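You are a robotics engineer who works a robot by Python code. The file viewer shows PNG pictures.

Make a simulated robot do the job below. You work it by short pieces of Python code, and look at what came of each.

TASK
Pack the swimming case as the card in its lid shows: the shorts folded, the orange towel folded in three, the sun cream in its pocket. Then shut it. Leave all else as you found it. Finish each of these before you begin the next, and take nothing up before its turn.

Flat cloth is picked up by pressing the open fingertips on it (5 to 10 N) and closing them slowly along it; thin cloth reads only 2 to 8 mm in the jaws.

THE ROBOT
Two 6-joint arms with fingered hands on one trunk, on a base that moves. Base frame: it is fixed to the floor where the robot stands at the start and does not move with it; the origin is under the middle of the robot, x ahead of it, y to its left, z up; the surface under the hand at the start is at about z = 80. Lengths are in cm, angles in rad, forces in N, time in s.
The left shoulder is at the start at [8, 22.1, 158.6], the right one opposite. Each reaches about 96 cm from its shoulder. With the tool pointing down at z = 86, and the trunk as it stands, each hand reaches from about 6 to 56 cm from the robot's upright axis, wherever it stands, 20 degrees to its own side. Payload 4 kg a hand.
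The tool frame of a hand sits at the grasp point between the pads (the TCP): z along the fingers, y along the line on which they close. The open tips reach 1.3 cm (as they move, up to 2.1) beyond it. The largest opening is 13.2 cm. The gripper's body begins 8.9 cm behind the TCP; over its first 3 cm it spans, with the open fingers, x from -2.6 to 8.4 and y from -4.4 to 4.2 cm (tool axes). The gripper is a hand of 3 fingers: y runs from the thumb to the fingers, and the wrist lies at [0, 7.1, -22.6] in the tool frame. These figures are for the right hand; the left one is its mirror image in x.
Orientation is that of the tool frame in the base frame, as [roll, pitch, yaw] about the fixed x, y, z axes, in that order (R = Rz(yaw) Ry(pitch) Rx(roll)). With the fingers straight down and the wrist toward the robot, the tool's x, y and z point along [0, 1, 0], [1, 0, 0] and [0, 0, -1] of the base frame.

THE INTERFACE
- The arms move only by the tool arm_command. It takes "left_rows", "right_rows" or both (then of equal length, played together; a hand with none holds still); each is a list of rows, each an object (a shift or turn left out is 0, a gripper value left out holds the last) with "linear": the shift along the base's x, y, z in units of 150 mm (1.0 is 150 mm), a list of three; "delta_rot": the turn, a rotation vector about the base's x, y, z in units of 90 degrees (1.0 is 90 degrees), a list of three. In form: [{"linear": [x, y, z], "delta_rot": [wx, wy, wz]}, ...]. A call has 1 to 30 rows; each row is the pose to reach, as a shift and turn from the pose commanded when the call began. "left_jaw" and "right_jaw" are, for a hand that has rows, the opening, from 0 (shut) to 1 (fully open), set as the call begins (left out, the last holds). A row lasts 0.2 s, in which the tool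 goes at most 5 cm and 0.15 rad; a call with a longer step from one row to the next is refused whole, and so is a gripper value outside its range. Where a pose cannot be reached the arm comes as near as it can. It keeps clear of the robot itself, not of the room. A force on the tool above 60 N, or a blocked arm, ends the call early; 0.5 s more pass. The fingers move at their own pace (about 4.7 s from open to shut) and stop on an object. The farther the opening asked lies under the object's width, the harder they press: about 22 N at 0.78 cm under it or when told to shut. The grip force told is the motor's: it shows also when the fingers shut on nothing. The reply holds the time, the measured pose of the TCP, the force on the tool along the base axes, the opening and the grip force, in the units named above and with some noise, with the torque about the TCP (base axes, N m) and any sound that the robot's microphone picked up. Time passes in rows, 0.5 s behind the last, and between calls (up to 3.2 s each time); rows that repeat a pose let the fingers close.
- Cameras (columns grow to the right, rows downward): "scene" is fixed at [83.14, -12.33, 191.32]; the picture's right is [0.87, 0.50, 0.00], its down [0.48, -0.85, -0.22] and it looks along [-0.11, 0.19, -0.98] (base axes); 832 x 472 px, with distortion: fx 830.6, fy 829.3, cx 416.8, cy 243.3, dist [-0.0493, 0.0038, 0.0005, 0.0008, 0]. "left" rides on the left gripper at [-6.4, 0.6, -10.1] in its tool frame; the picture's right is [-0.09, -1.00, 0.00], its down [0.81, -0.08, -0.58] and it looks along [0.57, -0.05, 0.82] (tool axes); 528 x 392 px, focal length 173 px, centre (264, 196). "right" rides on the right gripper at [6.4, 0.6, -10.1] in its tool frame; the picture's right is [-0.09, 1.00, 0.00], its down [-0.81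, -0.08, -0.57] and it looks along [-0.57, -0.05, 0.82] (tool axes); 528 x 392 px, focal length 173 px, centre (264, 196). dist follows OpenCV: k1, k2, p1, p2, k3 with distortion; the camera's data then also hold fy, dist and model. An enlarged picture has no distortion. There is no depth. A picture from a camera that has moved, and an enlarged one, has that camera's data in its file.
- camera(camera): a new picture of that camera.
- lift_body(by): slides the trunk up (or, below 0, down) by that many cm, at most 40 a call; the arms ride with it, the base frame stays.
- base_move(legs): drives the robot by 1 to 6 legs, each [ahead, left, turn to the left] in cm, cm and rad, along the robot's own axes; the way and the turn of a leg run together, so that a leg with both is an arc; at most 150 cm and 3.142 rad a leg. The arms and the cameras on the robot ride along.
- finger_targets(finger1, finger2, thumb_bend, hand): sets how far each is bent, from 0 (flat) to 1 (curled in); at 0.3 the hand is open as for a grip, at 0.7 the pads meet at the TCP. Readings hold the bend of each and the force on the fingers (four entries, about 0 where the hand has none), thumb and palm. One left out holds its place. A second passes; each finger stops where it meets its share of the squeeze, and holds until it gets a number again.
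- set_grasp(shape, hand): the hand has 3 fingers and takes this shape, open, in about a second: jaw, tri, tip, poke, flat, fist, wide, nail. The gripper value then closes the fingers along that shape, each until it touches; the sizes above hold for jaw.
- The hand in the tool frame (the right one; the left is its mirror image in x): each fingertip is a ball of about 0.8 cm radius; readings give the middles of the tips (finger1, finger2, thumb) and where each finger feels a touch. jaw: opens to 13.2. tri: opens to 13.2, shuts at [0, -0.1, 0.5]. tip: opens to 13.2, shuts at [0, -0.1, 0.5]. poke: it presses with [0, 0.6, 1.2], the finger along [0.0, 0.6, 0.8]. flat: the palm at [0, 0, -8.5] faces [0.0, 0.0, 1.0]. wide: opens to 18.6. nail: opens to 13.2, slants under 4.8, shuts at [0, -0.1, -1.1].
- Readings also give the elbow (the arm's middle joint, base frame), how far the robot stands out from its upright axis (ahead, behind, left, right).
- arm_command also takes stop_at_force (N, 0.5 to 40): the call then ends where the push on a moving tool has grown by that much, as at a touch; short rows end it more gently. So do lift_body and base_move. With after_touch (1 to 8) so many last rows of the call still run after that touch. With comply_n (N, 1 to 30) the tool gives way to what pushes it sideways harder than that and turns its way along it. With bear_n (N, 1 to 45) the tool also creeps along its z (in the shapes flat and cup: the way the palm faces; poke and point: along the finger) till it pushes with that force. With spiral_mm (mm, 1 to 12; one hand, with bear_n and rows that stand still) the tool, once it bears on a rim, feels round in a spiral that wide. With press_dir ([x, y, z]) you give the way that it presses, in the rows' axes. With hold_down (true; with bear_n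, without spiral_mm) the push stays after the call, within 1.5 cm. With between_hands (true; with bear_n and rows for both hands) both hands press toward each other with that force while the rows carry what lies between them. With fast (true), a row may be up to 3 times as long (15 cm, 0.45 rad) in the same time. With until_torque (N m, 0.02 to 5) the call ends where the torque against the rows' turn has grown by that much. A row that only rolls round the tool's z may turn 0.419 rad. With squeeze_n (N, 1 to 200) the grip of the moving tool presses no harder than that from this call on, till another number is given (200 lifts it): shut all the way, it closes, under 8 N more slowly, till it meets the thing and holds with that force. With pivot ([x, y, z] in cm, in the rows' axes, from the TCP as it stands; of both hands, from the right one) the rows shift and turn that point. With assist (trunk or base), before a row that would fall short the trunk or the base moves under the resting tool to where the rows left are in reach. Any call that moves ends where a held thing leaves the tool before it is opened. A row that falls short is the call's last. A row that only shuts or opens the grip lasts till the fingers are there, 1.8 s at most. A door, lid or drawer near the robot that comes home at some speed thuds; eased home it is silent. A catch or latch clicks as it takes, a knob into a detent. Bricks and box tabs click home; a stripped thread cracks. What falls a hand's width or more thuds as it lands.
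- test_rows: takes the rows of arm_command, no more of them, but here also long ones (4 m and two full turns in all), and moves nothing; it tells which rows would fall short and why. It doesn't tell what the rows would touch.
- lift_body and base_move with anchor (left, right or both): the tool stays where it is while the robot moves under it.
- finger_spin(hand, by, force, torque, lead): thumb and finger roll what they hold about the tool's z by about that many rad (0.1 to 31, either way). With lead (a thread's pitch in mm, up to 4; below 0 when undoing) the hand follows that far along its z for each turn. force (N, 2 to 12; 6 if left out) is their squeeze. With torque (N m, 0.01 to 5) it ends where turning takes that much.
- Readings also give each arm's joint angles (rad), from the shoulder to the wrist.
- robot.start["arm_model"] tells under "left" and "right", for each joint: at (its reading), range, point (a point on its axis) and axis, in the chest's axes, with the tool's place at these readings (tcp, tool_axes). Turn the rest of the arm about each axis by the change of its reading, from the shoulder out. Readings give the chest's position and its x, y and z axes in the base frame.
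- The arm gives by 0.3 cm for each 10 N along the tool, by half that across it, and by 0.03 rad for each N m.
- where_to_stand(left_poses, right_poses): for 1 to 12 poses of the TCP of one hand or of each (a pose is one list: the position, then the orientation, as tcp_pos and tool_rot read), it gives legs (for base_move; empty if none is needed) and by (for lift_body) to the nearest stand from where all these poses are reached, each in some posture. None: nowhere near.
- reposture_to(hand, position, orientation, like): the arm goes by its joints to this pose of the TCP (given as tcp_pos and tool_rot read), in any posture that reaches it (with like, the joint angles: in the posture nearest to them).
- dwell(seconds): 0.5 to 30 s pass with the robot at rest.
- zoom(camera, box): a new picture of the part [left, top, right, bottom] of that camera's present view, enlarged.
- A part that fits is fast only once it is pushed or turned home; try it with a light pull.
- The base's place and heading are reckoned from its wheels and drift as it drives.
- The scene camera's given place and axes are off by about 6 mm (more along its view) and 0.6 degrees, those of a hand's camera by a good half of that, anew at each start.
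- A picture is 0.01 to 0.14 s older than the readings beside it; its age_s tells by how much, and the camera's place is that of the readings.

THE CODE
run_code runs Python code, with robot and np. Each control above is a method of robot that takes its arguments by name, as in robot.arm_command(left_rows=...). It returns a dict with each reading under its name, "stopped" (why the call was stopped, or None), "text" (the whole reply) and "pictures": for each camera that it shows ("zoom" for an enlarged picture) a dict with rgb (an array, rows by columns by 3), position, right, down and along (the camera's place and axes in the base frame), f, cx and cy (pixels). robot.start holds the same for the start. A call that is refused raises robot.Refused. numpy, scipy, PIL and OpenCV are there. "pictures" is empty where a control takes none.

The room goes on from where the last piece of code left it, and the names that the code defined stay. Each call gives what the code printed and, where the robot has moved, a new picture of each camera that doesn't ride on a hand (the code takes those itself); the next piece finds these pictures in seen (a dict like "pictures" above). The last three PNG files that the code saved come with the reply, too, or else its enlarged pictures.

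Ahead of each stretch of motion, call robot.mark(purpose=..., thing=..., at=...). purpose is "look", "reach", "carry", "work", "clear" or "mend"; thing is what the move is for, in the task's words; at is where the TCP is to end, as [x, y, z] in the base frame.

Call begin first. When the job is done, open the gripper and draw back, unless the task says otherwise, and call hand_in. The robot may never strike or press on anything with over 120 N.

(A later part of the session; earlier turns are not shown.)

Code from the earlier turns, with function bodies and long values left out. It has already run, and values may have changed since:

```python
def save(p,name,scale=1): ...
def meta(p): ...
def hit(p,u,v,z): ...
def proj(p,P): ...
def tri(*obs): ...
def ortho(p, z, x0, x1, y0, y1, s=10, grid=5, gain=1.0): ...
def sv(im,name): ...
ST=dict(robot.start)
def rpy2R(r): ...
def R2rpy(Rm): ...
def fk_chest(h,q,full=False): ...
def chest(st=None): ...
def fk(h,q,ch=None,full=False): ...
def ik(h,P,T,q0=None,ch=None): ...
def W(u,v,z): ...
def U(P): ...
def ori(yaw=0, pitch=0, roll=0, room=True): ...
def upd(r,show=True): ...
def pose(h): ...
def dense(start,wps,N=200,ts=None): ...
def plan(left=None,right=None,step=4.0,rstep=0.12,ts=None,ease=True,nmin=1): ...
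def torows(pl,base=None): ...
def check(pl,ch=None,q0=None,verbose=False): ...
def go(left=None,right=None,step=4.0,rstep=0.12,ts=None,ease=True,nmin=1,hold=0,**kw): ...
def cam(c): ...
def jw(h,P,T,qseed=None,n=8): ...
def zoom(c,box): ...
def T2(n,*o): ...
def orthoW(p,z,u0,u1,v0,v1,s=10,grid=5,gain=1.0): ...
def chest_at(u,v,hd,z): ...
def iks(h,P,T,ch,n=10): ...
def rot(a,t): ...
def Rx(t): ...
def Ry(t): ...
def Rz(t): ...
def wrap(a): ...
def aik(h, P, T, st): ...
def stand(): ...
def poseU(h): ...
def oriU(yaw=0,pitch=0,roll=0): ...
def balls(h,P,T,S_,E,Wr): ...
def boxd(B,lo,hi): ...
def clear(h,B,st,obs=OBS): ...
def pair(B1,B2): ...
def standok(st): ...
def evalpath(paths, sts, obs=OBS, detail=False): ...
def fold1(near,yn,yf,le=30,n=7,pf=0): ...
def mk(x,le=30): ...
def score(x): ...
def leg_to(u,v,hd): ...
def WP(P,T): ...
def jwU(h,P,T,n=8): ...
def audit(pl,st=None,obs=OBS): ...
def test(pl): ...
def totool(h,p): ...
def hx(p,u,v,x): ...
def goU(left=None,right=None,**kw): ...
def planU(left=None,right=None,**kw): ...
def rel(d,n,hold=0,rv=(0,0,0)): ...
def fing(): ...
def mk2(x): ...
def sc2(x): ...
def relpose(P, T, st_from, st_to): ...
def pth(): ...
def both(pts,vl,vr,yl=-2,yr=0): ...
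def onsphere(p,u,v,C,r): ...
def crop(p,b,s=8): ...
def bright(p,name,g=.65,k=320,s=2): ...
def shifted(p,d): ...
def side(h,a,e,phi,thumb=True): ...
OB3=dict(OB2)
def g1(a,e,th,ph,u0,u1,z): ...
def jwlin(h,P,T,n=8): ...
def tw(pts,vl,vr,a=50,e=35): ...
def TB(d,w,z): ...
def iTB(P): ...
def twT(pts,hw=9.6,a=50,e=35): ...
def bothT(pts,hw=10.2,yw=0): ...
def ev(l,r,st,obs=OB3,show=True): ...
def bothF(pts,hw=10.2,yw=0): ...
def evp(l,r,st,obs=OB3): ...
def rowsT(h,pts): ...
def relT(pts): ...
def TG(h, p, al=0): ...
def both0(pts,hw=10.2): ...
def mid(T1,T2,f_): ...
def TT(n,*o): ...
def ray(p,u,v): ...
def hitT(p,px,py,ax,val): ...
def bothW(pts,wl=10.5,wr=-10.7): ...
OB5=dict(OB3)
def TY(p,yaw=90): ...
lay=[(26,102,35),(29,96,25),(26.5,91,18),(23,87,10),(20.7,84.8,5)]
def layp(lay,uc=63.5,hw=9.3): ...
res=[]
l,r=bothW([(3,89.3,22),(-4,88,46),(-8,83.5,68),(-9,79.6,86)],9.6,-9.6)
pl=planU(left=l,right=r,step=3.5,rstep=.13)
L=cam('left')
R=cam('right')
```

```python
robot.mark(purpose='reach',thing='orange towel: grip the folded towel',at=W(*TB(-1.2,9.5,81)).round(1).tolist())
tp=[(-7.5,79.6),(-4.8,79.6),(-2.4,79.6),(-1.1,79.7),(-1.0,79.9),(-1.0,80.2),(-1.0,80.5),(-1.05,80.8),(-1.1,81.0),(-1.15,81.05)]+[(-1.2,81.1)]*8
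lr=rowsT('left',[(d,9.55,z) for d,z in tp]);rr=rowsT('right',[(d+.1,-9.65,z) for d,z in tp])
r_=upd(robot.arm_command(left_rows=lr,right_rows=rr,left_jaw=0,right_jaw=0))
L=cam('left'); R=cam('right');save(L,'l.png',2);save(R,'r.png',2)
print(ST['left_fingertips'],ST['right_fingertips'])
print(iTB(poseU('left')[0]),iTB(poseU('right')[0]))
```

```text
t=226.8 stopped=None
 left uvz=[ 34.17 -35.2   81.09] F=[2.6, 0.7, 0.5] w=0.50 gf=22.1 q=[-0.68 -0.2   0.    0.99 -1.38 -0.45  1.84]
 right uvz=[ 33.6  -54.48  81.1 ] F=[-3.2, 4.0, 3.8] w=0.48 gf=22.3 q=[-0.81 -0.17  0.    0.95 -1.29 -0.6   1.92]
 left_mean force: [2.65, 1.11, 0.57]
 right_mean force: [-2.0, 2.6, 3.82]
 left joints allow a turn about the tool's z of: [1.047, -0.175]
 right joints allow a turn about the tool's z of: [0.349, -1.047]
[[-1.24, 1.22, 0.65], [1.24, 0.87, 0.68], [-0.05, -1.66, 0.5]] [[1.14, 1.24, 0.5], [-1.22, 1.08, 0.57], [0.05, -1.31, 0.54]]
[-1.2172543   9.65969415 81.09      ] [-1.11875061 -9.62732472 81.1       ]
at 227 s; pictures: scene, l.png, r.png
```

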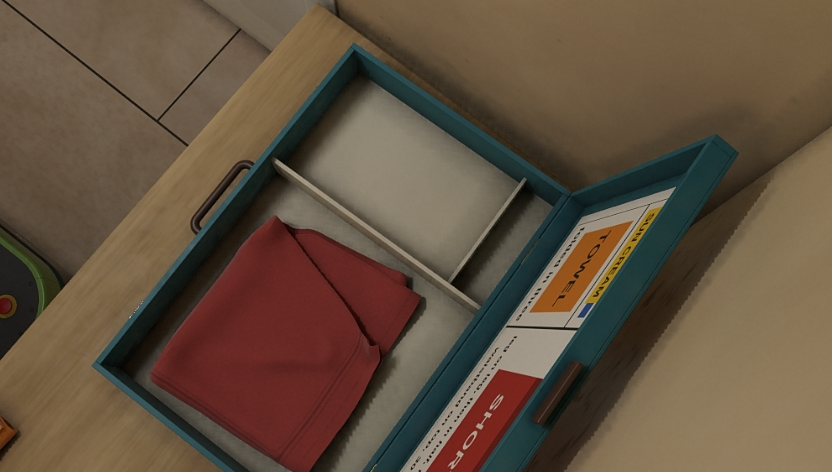

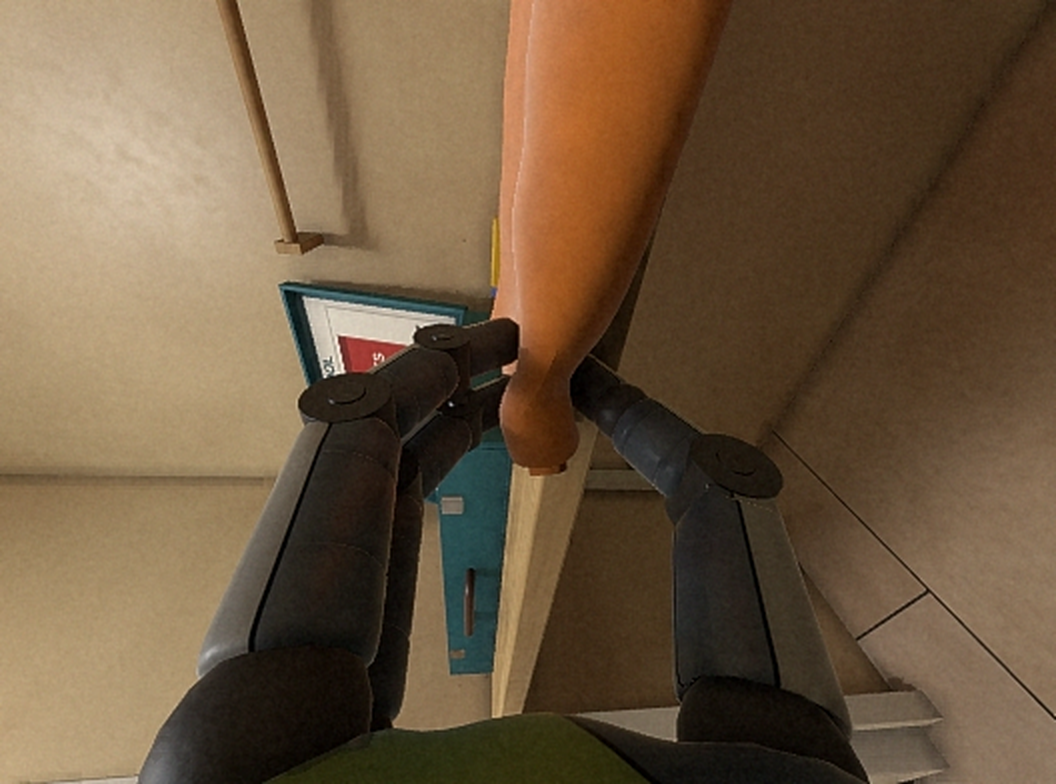

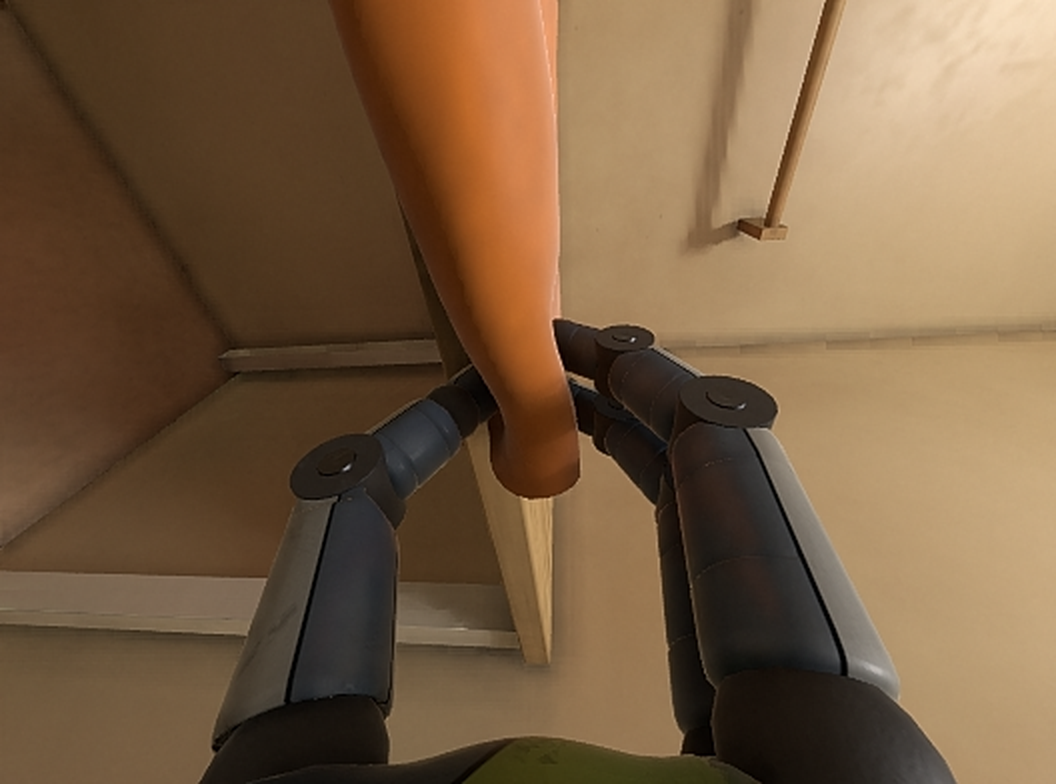

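```python
l,r=bothW([(-0.7,84.5,68),(1.6,88.6,50),(4,92.5,40),(4,97,39),(2,101.5,43)],9.6,-9.6)
robot.mark(purpose='carry',thing='orange towel: folded, to its place in the case',at=W(*l[-1][0]).round(1).tolist())
pl=planU(left=l,right=r,step=2.2,rstep=.12);audit(pl,obs=OB3)
if test(pl): r_=goU(left=l,right=r,step=2.2,rstep=.12)
L=cam('left'); R=cam('right');save(L,'l.png',2);save(R,'r.png',2)
print(iTB(poseU('left')[0]),iTB(poseU('right')[0]))
s0=stand();s1=(21,-7,40,s0[3]);leg=leg_to(*s1[:3]);print(leg)
sts=[]
for f_ in np.linspace(0,1,9):
    dth=leg[2]*f_;k_=1 if dth<1e-6 else np.sin(dth/2)/(dth/2)
    dd=Rz(np.radians(s0[2])+dth/2)@np.array([leg[0],leg[1],0])*f_*k_
    sts.append((s0[0]+dd[0],s0[1]+dd[1],s0[2]+np.degrees(dth),s0[3]))
pp={h:[relpose(*poseU(h),s0,x) for x in sts] for h in('left','right')}
jm,cl,br=evalpath(pp,sts,OB5,True);print(jm,{k:round(float(v),1) for k,v in cl.items() if v<8},[round(standok(x),1) for x in sts]);print(np.round(sts,1));print(pp['left'][-1][0],pp['right'][-1][0])
```

```text
rows 13 joint margin 0.19 {'pair': 1.8}
in reach
t=230.3 stopped=None
 left uvz=[ 37.46 -35.44 101.46] F=[0.3, -1.2, -0.2] w=0.53 gf=22.2 q=[-0.39 -0.18  0.    2.04 -0.02 -1.81  0.35]
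 right uvz=[ 36.8  -54.58 101.45] F=[-0.2, 2.1, 1.3] w=0.48 gf=22.0 q=[-0.44 -0.18  0.    2.04 -0.03 -1.82  0.47]
 left joints allow a turn about the tool's z of: [3.316, -2.443]
 right joints allow a turn about the tool's z of: [2.269, -3.491]
[  2.0792476   9.536913  101.46     ] [  2.0858676   -9.61242005 101.45      ]
[42.49833024303538, 26.282075772725896, 0.6961946409141118]
0.18923442637553434 {'lwallL': 5.5, 'lbody': 7.6, 'rbody': 7.9, 'pair': 1.8} [np.float64(10.5), np.float64(14.0), np.float64(18.0), np.float64(22.4), np.float64(26.9), np.float64(22.3), np.float64(17.7), np.float64(13.6), np.float64(9.9)]
[[ -9.3 -45.5   0.1 154.2]
 [ -4.1 -42.    5.1 154.2]
 [  0.7 -38.   10.1 154.2]
 [  5.2 -33.6  15.1 154.2]
 [  9.2 -28.9  20.1 154.2]
 [ 12.9 -23.8  25.  154.2]
 [ 16.1 -18.5  30.  154.2]
 [ 18.8 -12.8  35.  154.2]
 [ 21.   -7.   40.  154.2]]
[ 50.43573833  30.67807597 101.46      ] [ 62.20121738  15.56945251 101.45      ]
at 230 s; pictures: scene, l.png, r.png
```

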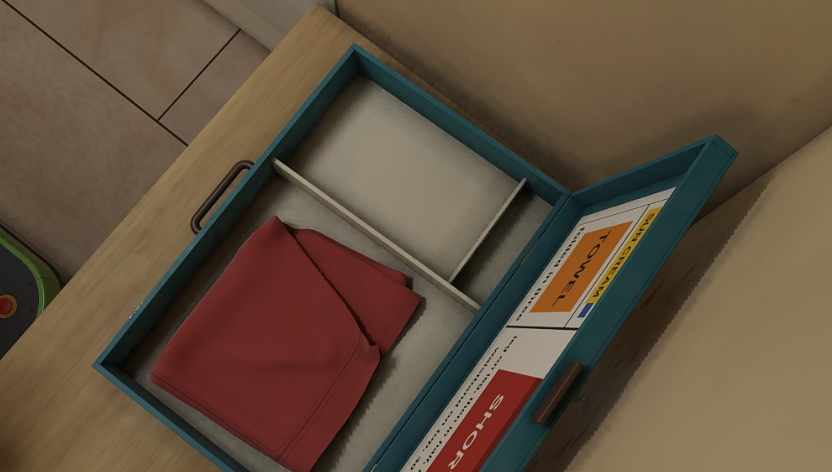

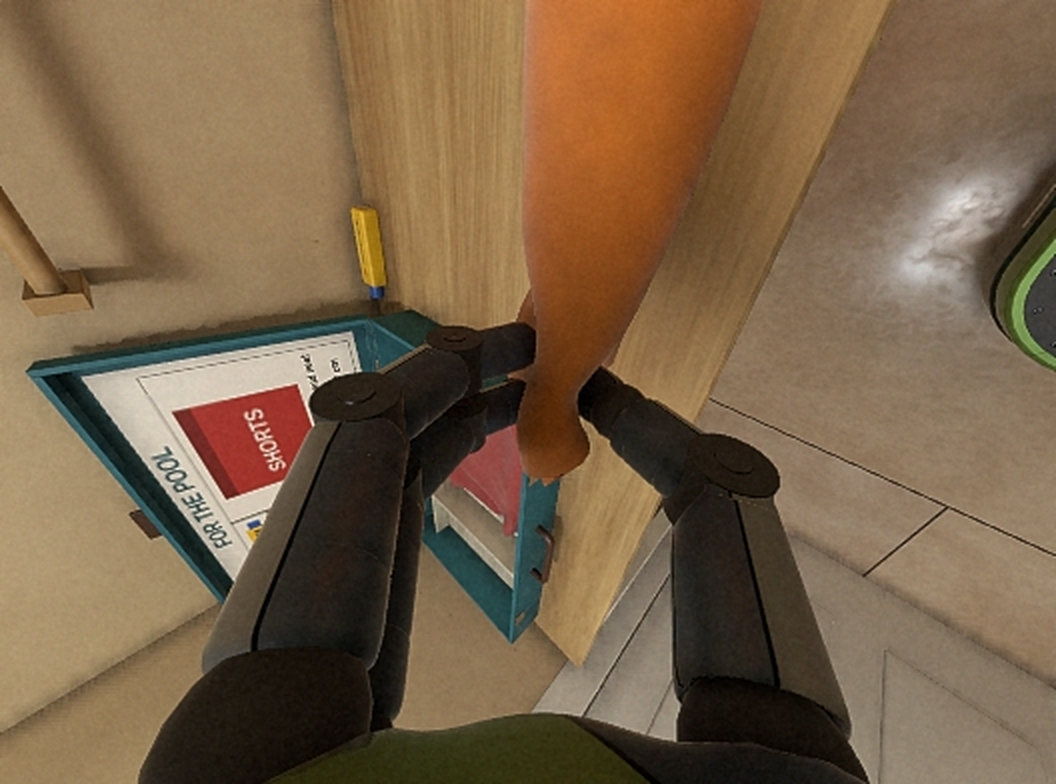

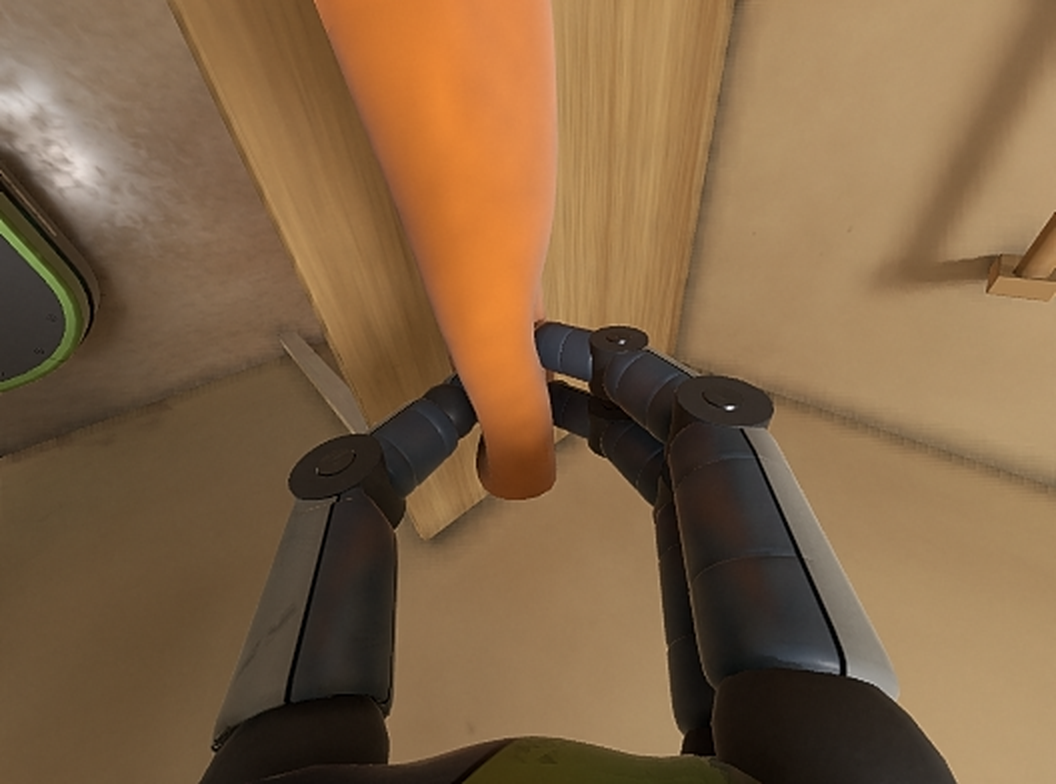

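```python
robot.mark(purpose='carry',thing='orange towel: folded, to its place in the case',at=W(50.4,30.7,101.5).round(1).tolist())
r_=upd(robot.base_move(legs=[leg]))
print(stand())
L=cam('left'); R=cam('right');save(L,'l.png',2);save(R,'r.png',2);S=cam('scene');save(S,'s.png',1.5)
```

```text
t=234.3 stopped=None
 left uvz=[ 50.62  30.8  101.48] F=[1.5, -0.8, 0.3] w=0.53 gf=22.3 q=[-0.39 -0.18  0.    2.04 -0.02 -1.81  0.35]
 right uvz=[ 62.33  15.66 101.47] F=[-1.6, 1.5, 1.4] w=0.48 gf=22.1 q=[-0.44 -0.18  0.    2.04 -0.02 -1.82  0.47]
(np.float64(21.25633374715045), np.float64(-6.866904370220464), np.float64(39.7596647790485), 154.19)
at 235 s; pictures: scene, l.png, r.png, s.png
```

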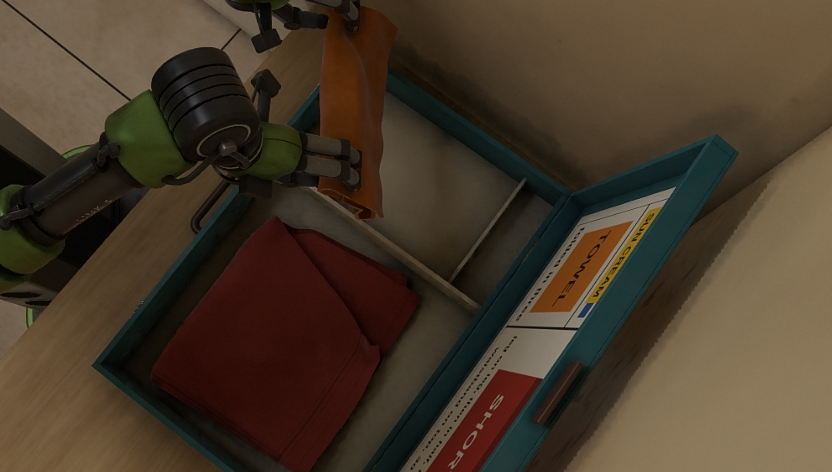

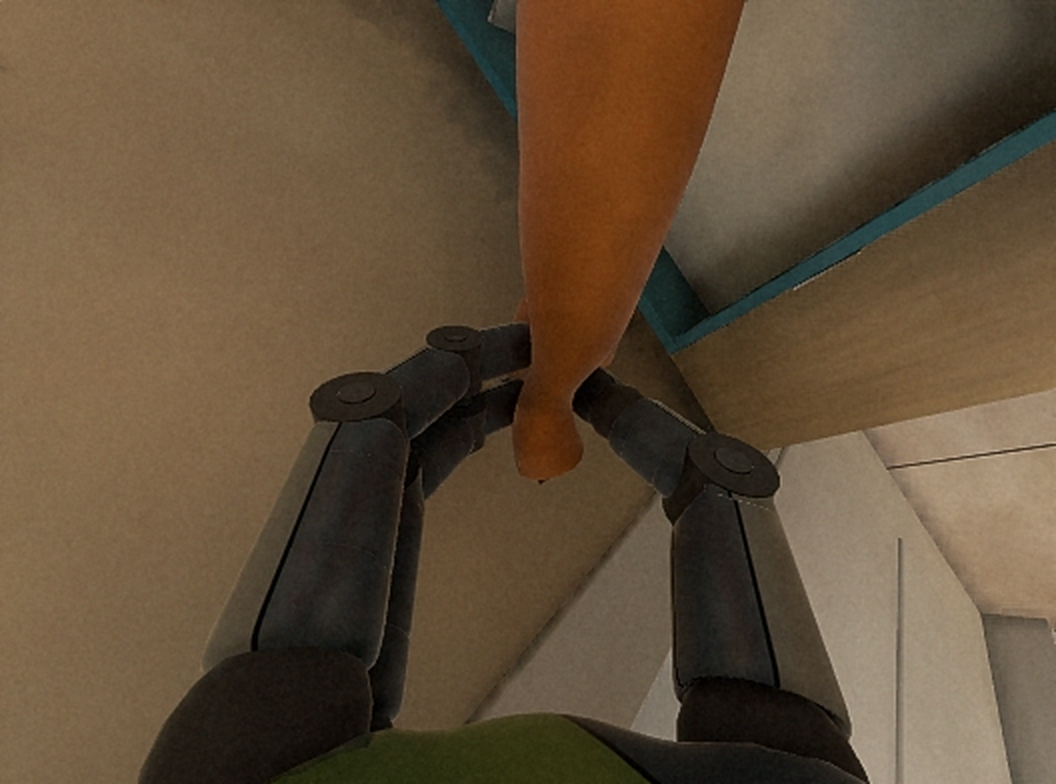

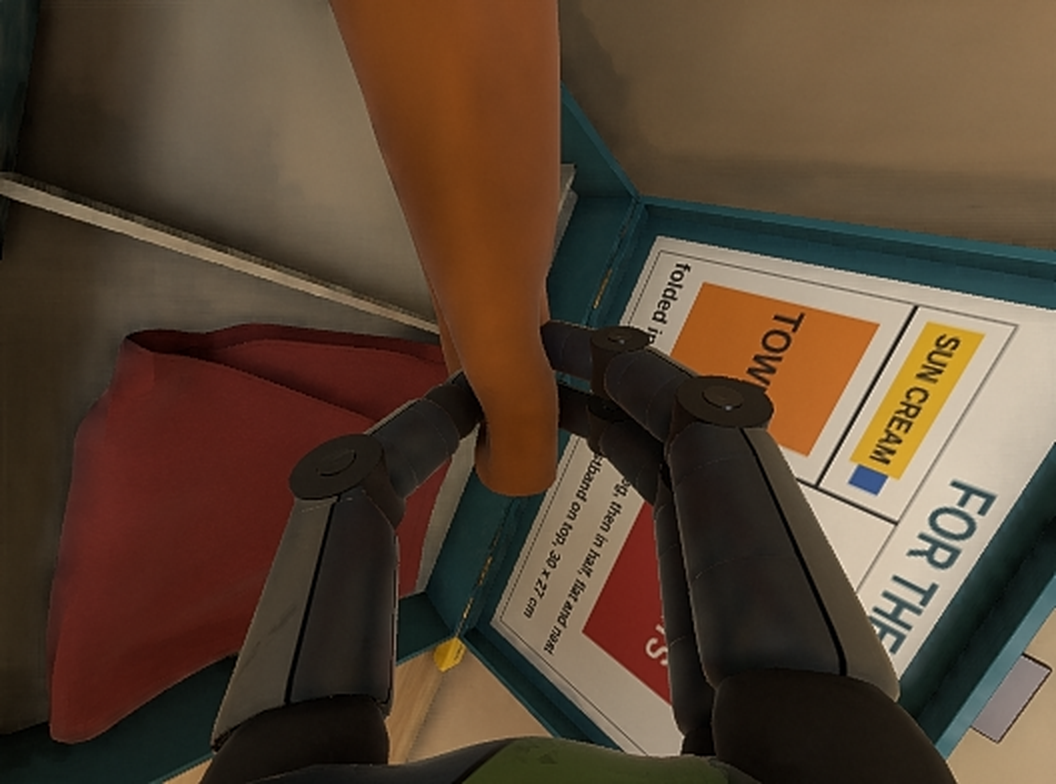

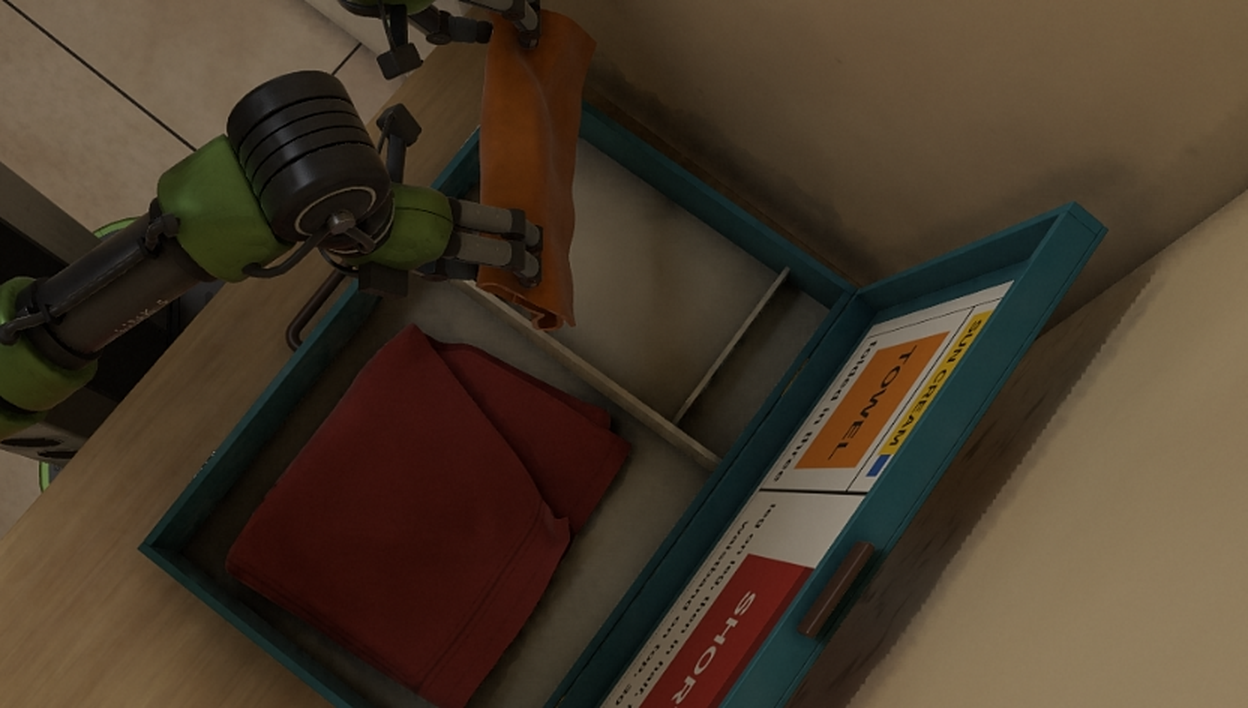

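```python
def HU(p,x,y,z,k=2): return U(hit(p,x/k,y/k,z)).round(1).tolist()
print('front-left outer rim corner',HU(L,671,353,87.3),'inner',HU(L,677,339,87.3),'inner floor',HU(L,711,314,80.6))
print('front rim outer',HU(L,1056,130,87.3),'inner',HU(L,1056,113,87.3))
print('left rim outer',HU(L,436,0,87.3),HU(L,517,122,87.3),HU(L,639,308,87.3))
print('divider top',HU(R,2,178,86),HU(R,2,192,86),HU(R,437,326,86),HU(R,437,333,86),'floor',HU(R,20,172,80.6))
print('back-left rim corner',HU(R,638,198,87.3),'left rim',HU(R,562,82,87.3))
print('pocket divider at left wall',[HU(R,573,166,z) for z in(84,85,86)],HU(L,492,22,85))
print('back-right corner',HU(R,458,634,87.3))
im=orthoW(S,87.3,40,95,-25,42,12,gain=1.8);sv(im,'o1.png')
save(zoom('scene',[290,0,440,230]),'z1.png',1);bright(zoom('scene',[290,120,440,230]),'z2.png')
```

```text
front-left outer rim corner [48.2, 33.7, 87.3] inner [48.8, 32.8, 87.3] inner floor [49.0, 32.9, 80.6]
front rim outer [48.5, 18.4, 87.3] inner [49.0, 18.3, 87.3]
left rim outer [79.1, 34.2, 87.3] [67.8, 34.0, 87.3] [51.9, 33.9, 87.3]
divider top [49.8, 15.2, 86.0] [49.8, 14.8, 86.0] [68.3, 15.3, 86.0] [68.5, 14.8, 86.0] floor [49.4, 15.4, 80.6]
back-left rim corner [84.3, 34.3, 87.3] left rim [70.4, 34.6, 87.3]
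pocket divider at left wall [[77.4, 33.3, 84.0], [76.5, 32.7, 85.0], [75.5, 32.0, 86.0]] [75.7, 32.7, 85.0]
back-right corner [84.7, -19.5, 87.3]
at 235 s; pictures: o1.png, z1.png, z2.png
```

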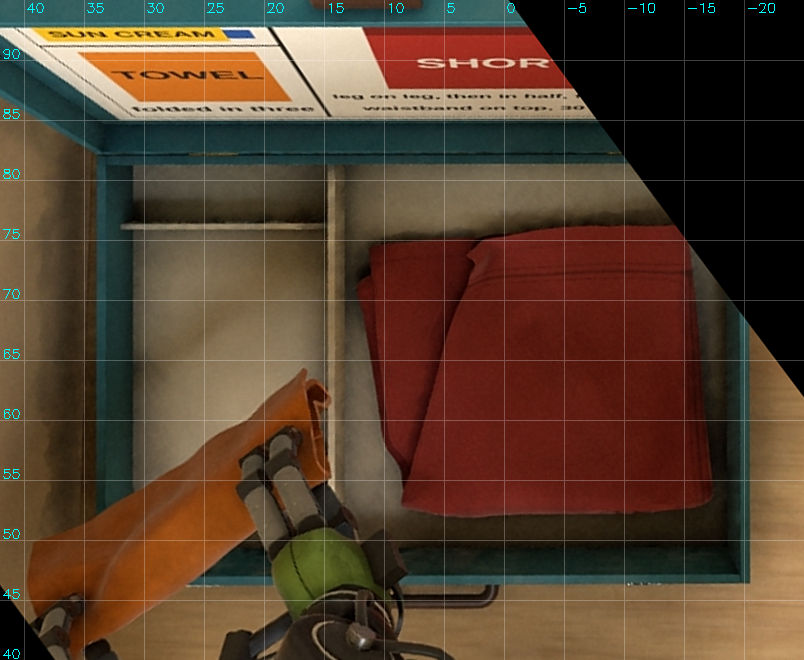

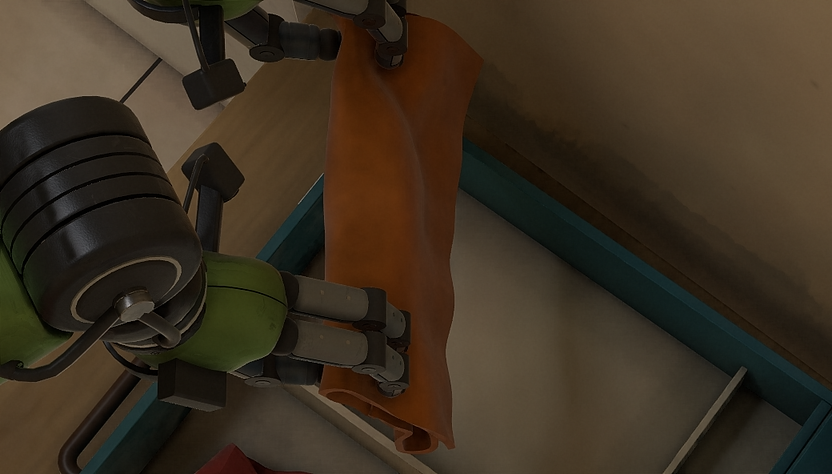

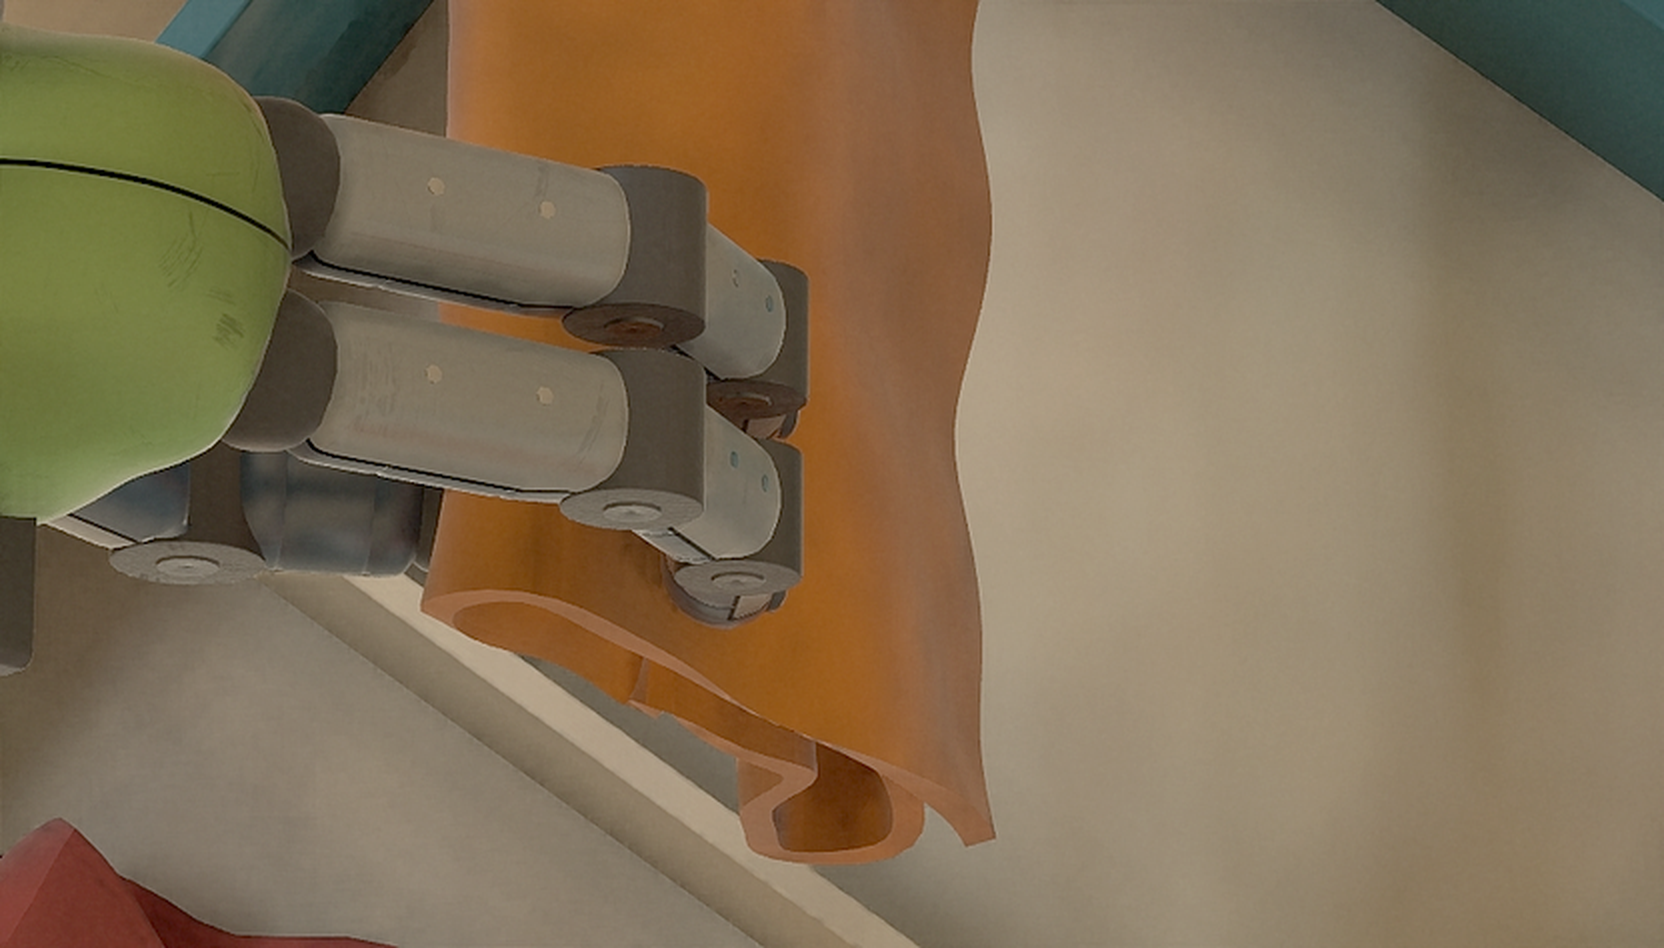

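```python
def pairp(pts,hw=9.575):
    l=[];r=[]
    for u_,v_,z_,yaw,p in pts:
        n_=Rz(np.radians(yaw))@np.array([0,hw,0]);c_=np.array([u_,v_,z_])
        l.append((c_+n_,TY(p,yaw)));r.append((c_-n_,TY(p,yaw)))
    return l,r
Pl,Pr=poseU('left')[0],poseU('right')[0];c0=(Pl+Pr)/2;y0=np.degrees(np.arctan2(*(Pl-Pr)[[1,0]]))-90;print(c0,y0)
pts=[]
for f_ in(.2,.4,.6,.8,1):
    pts.append((c0[0]+(63.1-c0[0])*f_,c0[1]+(25.5-c0[1])*f_,101.4-.6*f_,y0+(90.3-y0)*f_,43-3*f_))
pts+=[(63.1,26.6,97,90.3,32),(63.1,28,93.3,90.3,26)]
l,r=pairp(pts)
pl=planU(left=l,right=r,step=2.0,rstep=.09);audit(pl,obs=OB5);ok=test(pl)
l2,r2=pairp([(63.1,29.3,91.2,90.3,23),(63.1,27,90.5,90.3,22),(63.1,24.8,89,90.3,19),(63.1,23.3,87,90.3,15),(63.1,22.5,84.6,90.3,12)])
ev(l2,r2,stand(),OB5)
robot.mark(purpose='carry',thing='orange towel: folded, into its compartment',at=W(*l[-1][0]).round(1).tolist())
if ok: r_=goU(left=l,right=r,step=2.0,rstep=.09)
L=cam('left'); R=cam('right');save(L,'l.png',2);save(R,'r.png',2);S=cam('scene');bright(zoom('scene',[320,20,600,320]),'z2.png')
```

```text
[ 56.47570045  23.22769165 101.475     ] 37.715106024969174
rows 16 joint margin 0.15 {'lwallL': 5.6, 'lcaseF': 5.8, 'lbody': 4.9, 'rbody': 5.9, 'pair': 1.7}
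in reach
(np.float64(21.25633374715045), np.float64(-6.866904370220464), np.float64(39.7596647790485), 154.19) 0.16 {'lcaseF': 1.9, 'ldiv': 3.0, 'lcaseL': 4.2, 'lbody': 4.8, 'rdiv': 3.1, 'rcaseL': 4.1, 'rpdiv': 2.2, 'rlidL1': 5.6, 'rlidB': 5.2, 'pair': 1.8}
[[-0.41  0.1   1.51  0.29 -1.69  1.31 -0.28  0.53  0.89 -0.17 -1.67 -0.59]
 [-0.45  0.09  1.51  0.31 -1.66  1.35 -0.26  0.47  0.96 -0.18 -1.69 -0.62]
 [-0.47  0.08  1.47  0.36 -1.63  1.36 -0.25  0.46  0.94 -0.21 -1.7  -0.62]
 [-0.47  0.09  1.39  0.43 -1.59  1.34 -0.25  0.49  0.83 -0.25 -1.68 -0.61]
 [-0.46  0.11  1.3   0.48 -1.53  1.29 -0.26  0.56  0.63 -0.28 -1.59 -0.57]]
t=238.3 stopped=None
 left uvz=[53.57 28.   93.34] F=[2.5, -0.3, 0.7] w=0.59 gf=22.1 q=[-0.48  0.08  0.    1.59  0.24 -1.71  1.39]
 right uvz=[72.65 28.08 93.28] F=[-1.6, 1.1, 0.3] w=0.50 gf=22.4 q=[-0.24  0.43  0.    1.11 -0.14 -1.73 -0.65]
 left joints allow a turn about the tool's z of: [0.524, -1.396]
 right joints allow a turn about the tool's z of: [3.84, -2.269]
at 238 s; pictures: scene, l.png, r.png, z2.png
```

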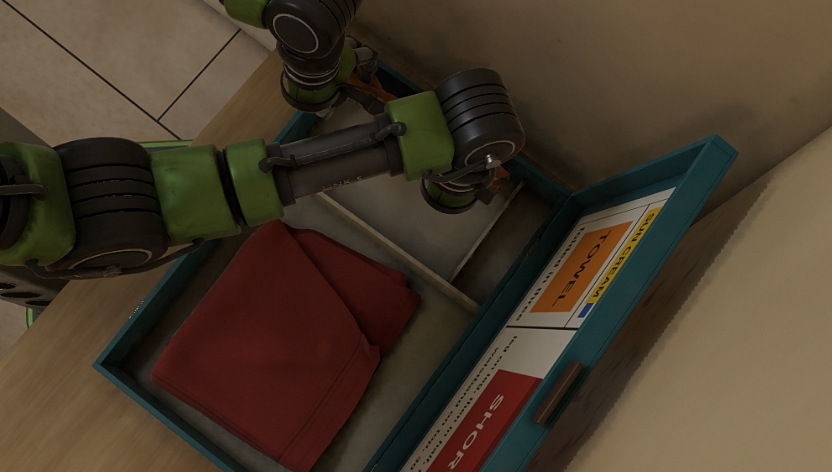

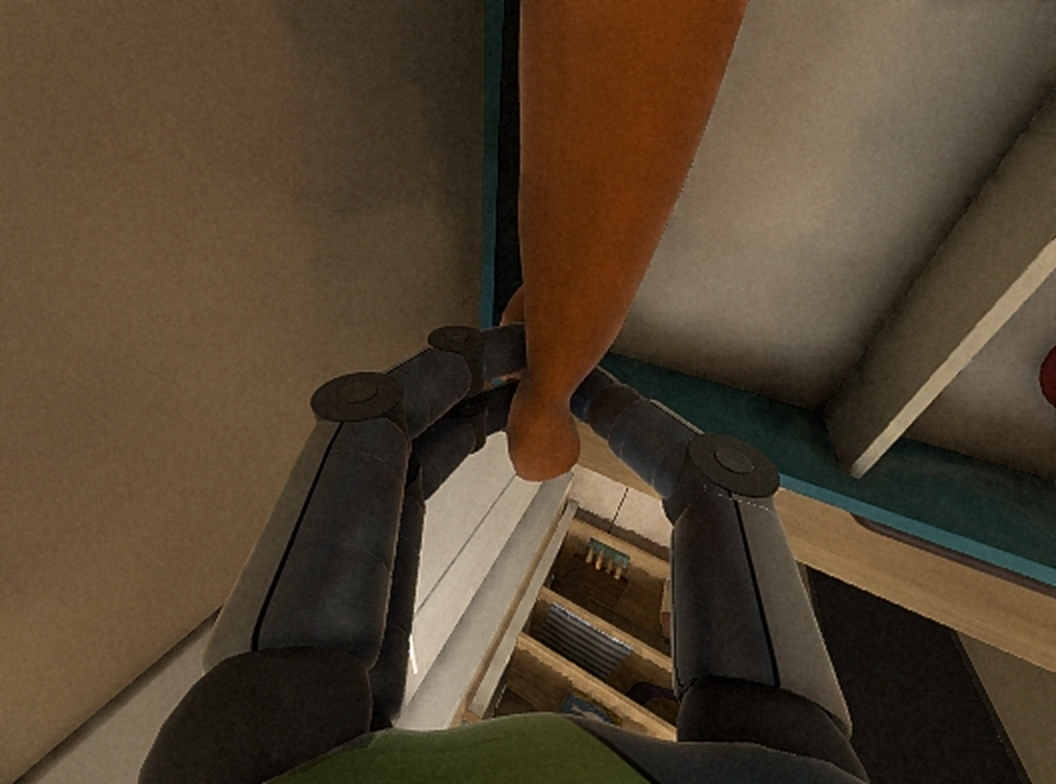

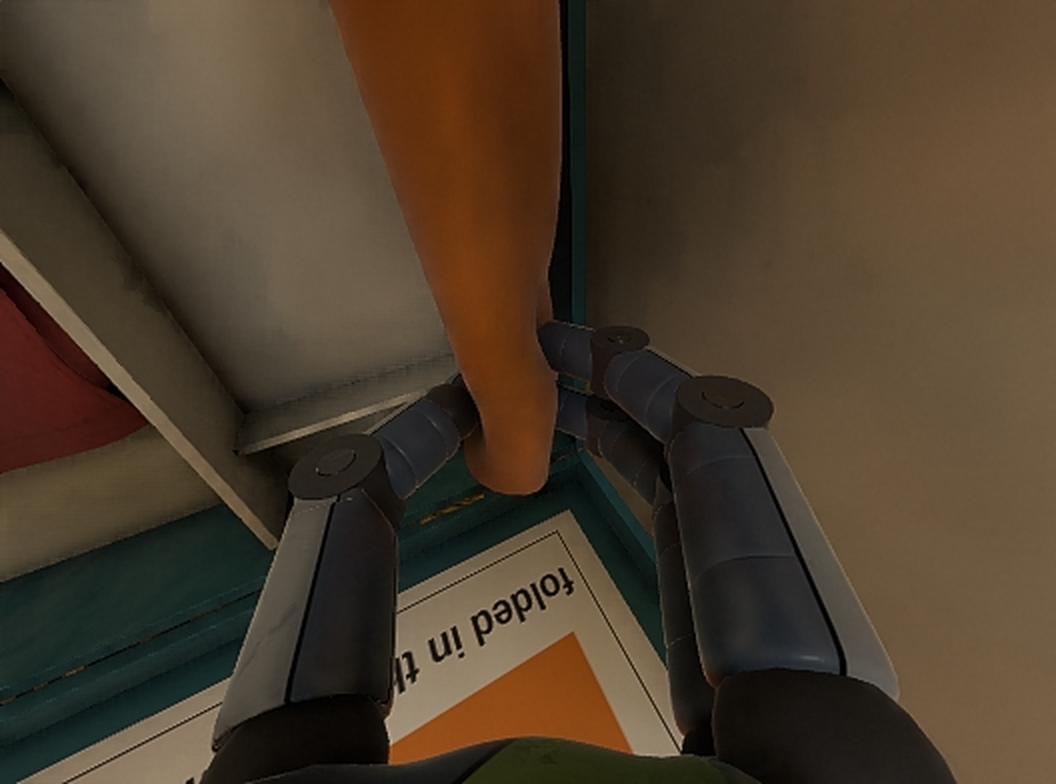

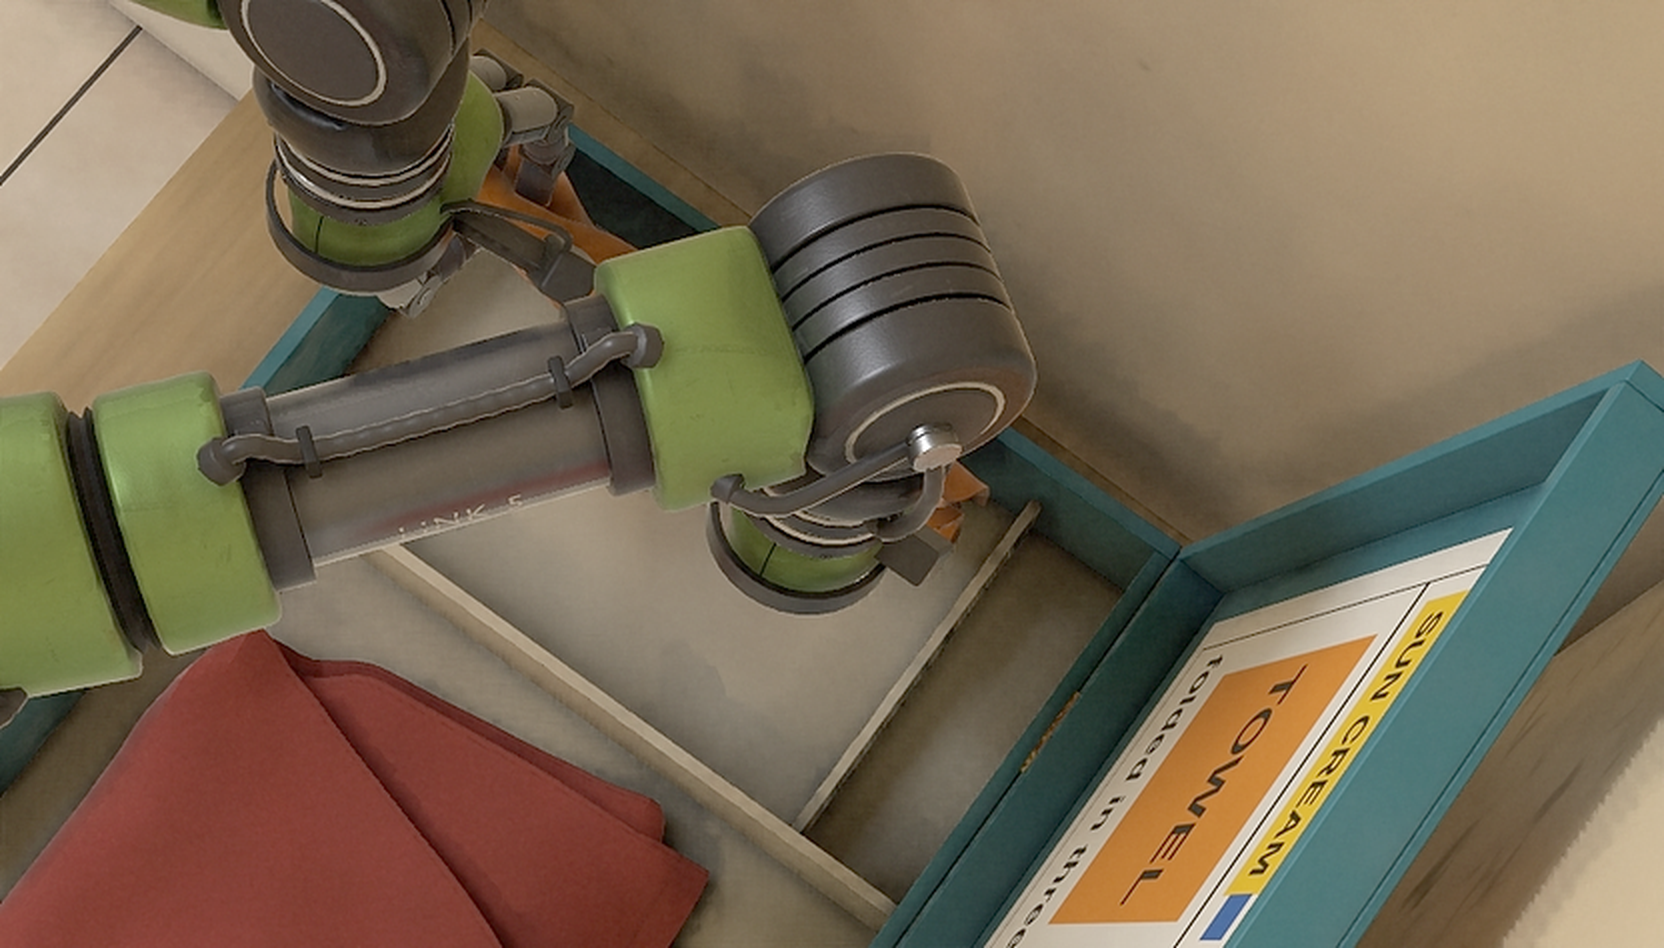

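```python
print('div top',HU(L,852,471,86),HU(L,1056,241,86),'floor',HU(L,826,400,80.6),HU(R,243,412,80.6),HU(R,10,92,80.6),'rim',HU(L,503,0,87.3),HU(R,570,0,87.3),'flap corner',HU(L,503,318,85),HU(R,550,305,85),'pdiv',HU(R,243,452,84),HU(R,400,403,84))
l2,r2=pairp([(63.1,28.9,91.3,90.3,23),(63.1,27,90.5,90.3,22),(63.1,24.9,89,90.3,19),(63.1,23.5,87,90.3,15),(63.1,22.7,84.7,90.3,12)])
robot.mark(purpose='carry',thing='orange towel: lay it in its compartment',at=W(*l2[-1][0]).round(1).tolist())
pl=planU(left=l2,right=r2,step=1.3,rstep=.09);audit(pl,obs=OB5)
if test(pl): r_=goU(left=l2,right=r2,step=1.3,rstep=.09,stop_at_force=8)
L=cam('left'); R=cam('right');save(L,'l.png',2);save(R,'r.png',2);S=cam('scene');bright(zoom('scene',[300,20,580,320]),'z2.png')
```

```text
div top [49.6, 14.7, 86.0] [59.4, 14.8, 86.0] floor [50.2, 15.0, 80.6] [77.4, 15.4, 80.6] [63.1, 15.2, 80.6] rim [64.2, 33.2, 87.3] [62.1, 33.8, 87.3] flap corner [51.4, 33.6, 85.0] [74.0, 33.6, 85.0] pdiv [77.9, 15.7, 84.0] [78.0, 23.7, 84.0]
rows 11 joint margin 0.16 {'lcaseF': 1.9, 'ldiv': 3.2, 'lcaseL': 4.7, 'lbody': 4.8, 'rdiv': 3.3, 'rcaseL': 4.7, 'rpdiv': 2.2, 'rlidL1': 5.9, 'rlidB': 5.2, 'pair': 1.7}
in reach
t=243.5 stopped=None
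 left uvz=[53.57 22.63 84.66] F=[2.3, -2.0, 1.4] w=0.61 gf=22.4 q=[-0.47  0.13  0.    1.28  0.48 -1.54  1.31]
 right uvz=[72.68 22.77 84.66] F=[-1.4, 0.9, 0.7] w=0.48 gf=21.7 q=[-0.25  0.56  0.    0.64 -0.28 -1.6  -0.57]
 left joints allow a turn about the tool's z of: [4.538, -1.396]
 right joints allow a turn about the tool's z of: [1.222, -2.269]
at 244 s; pictures: scene, l.png, r.png, z2.png
```

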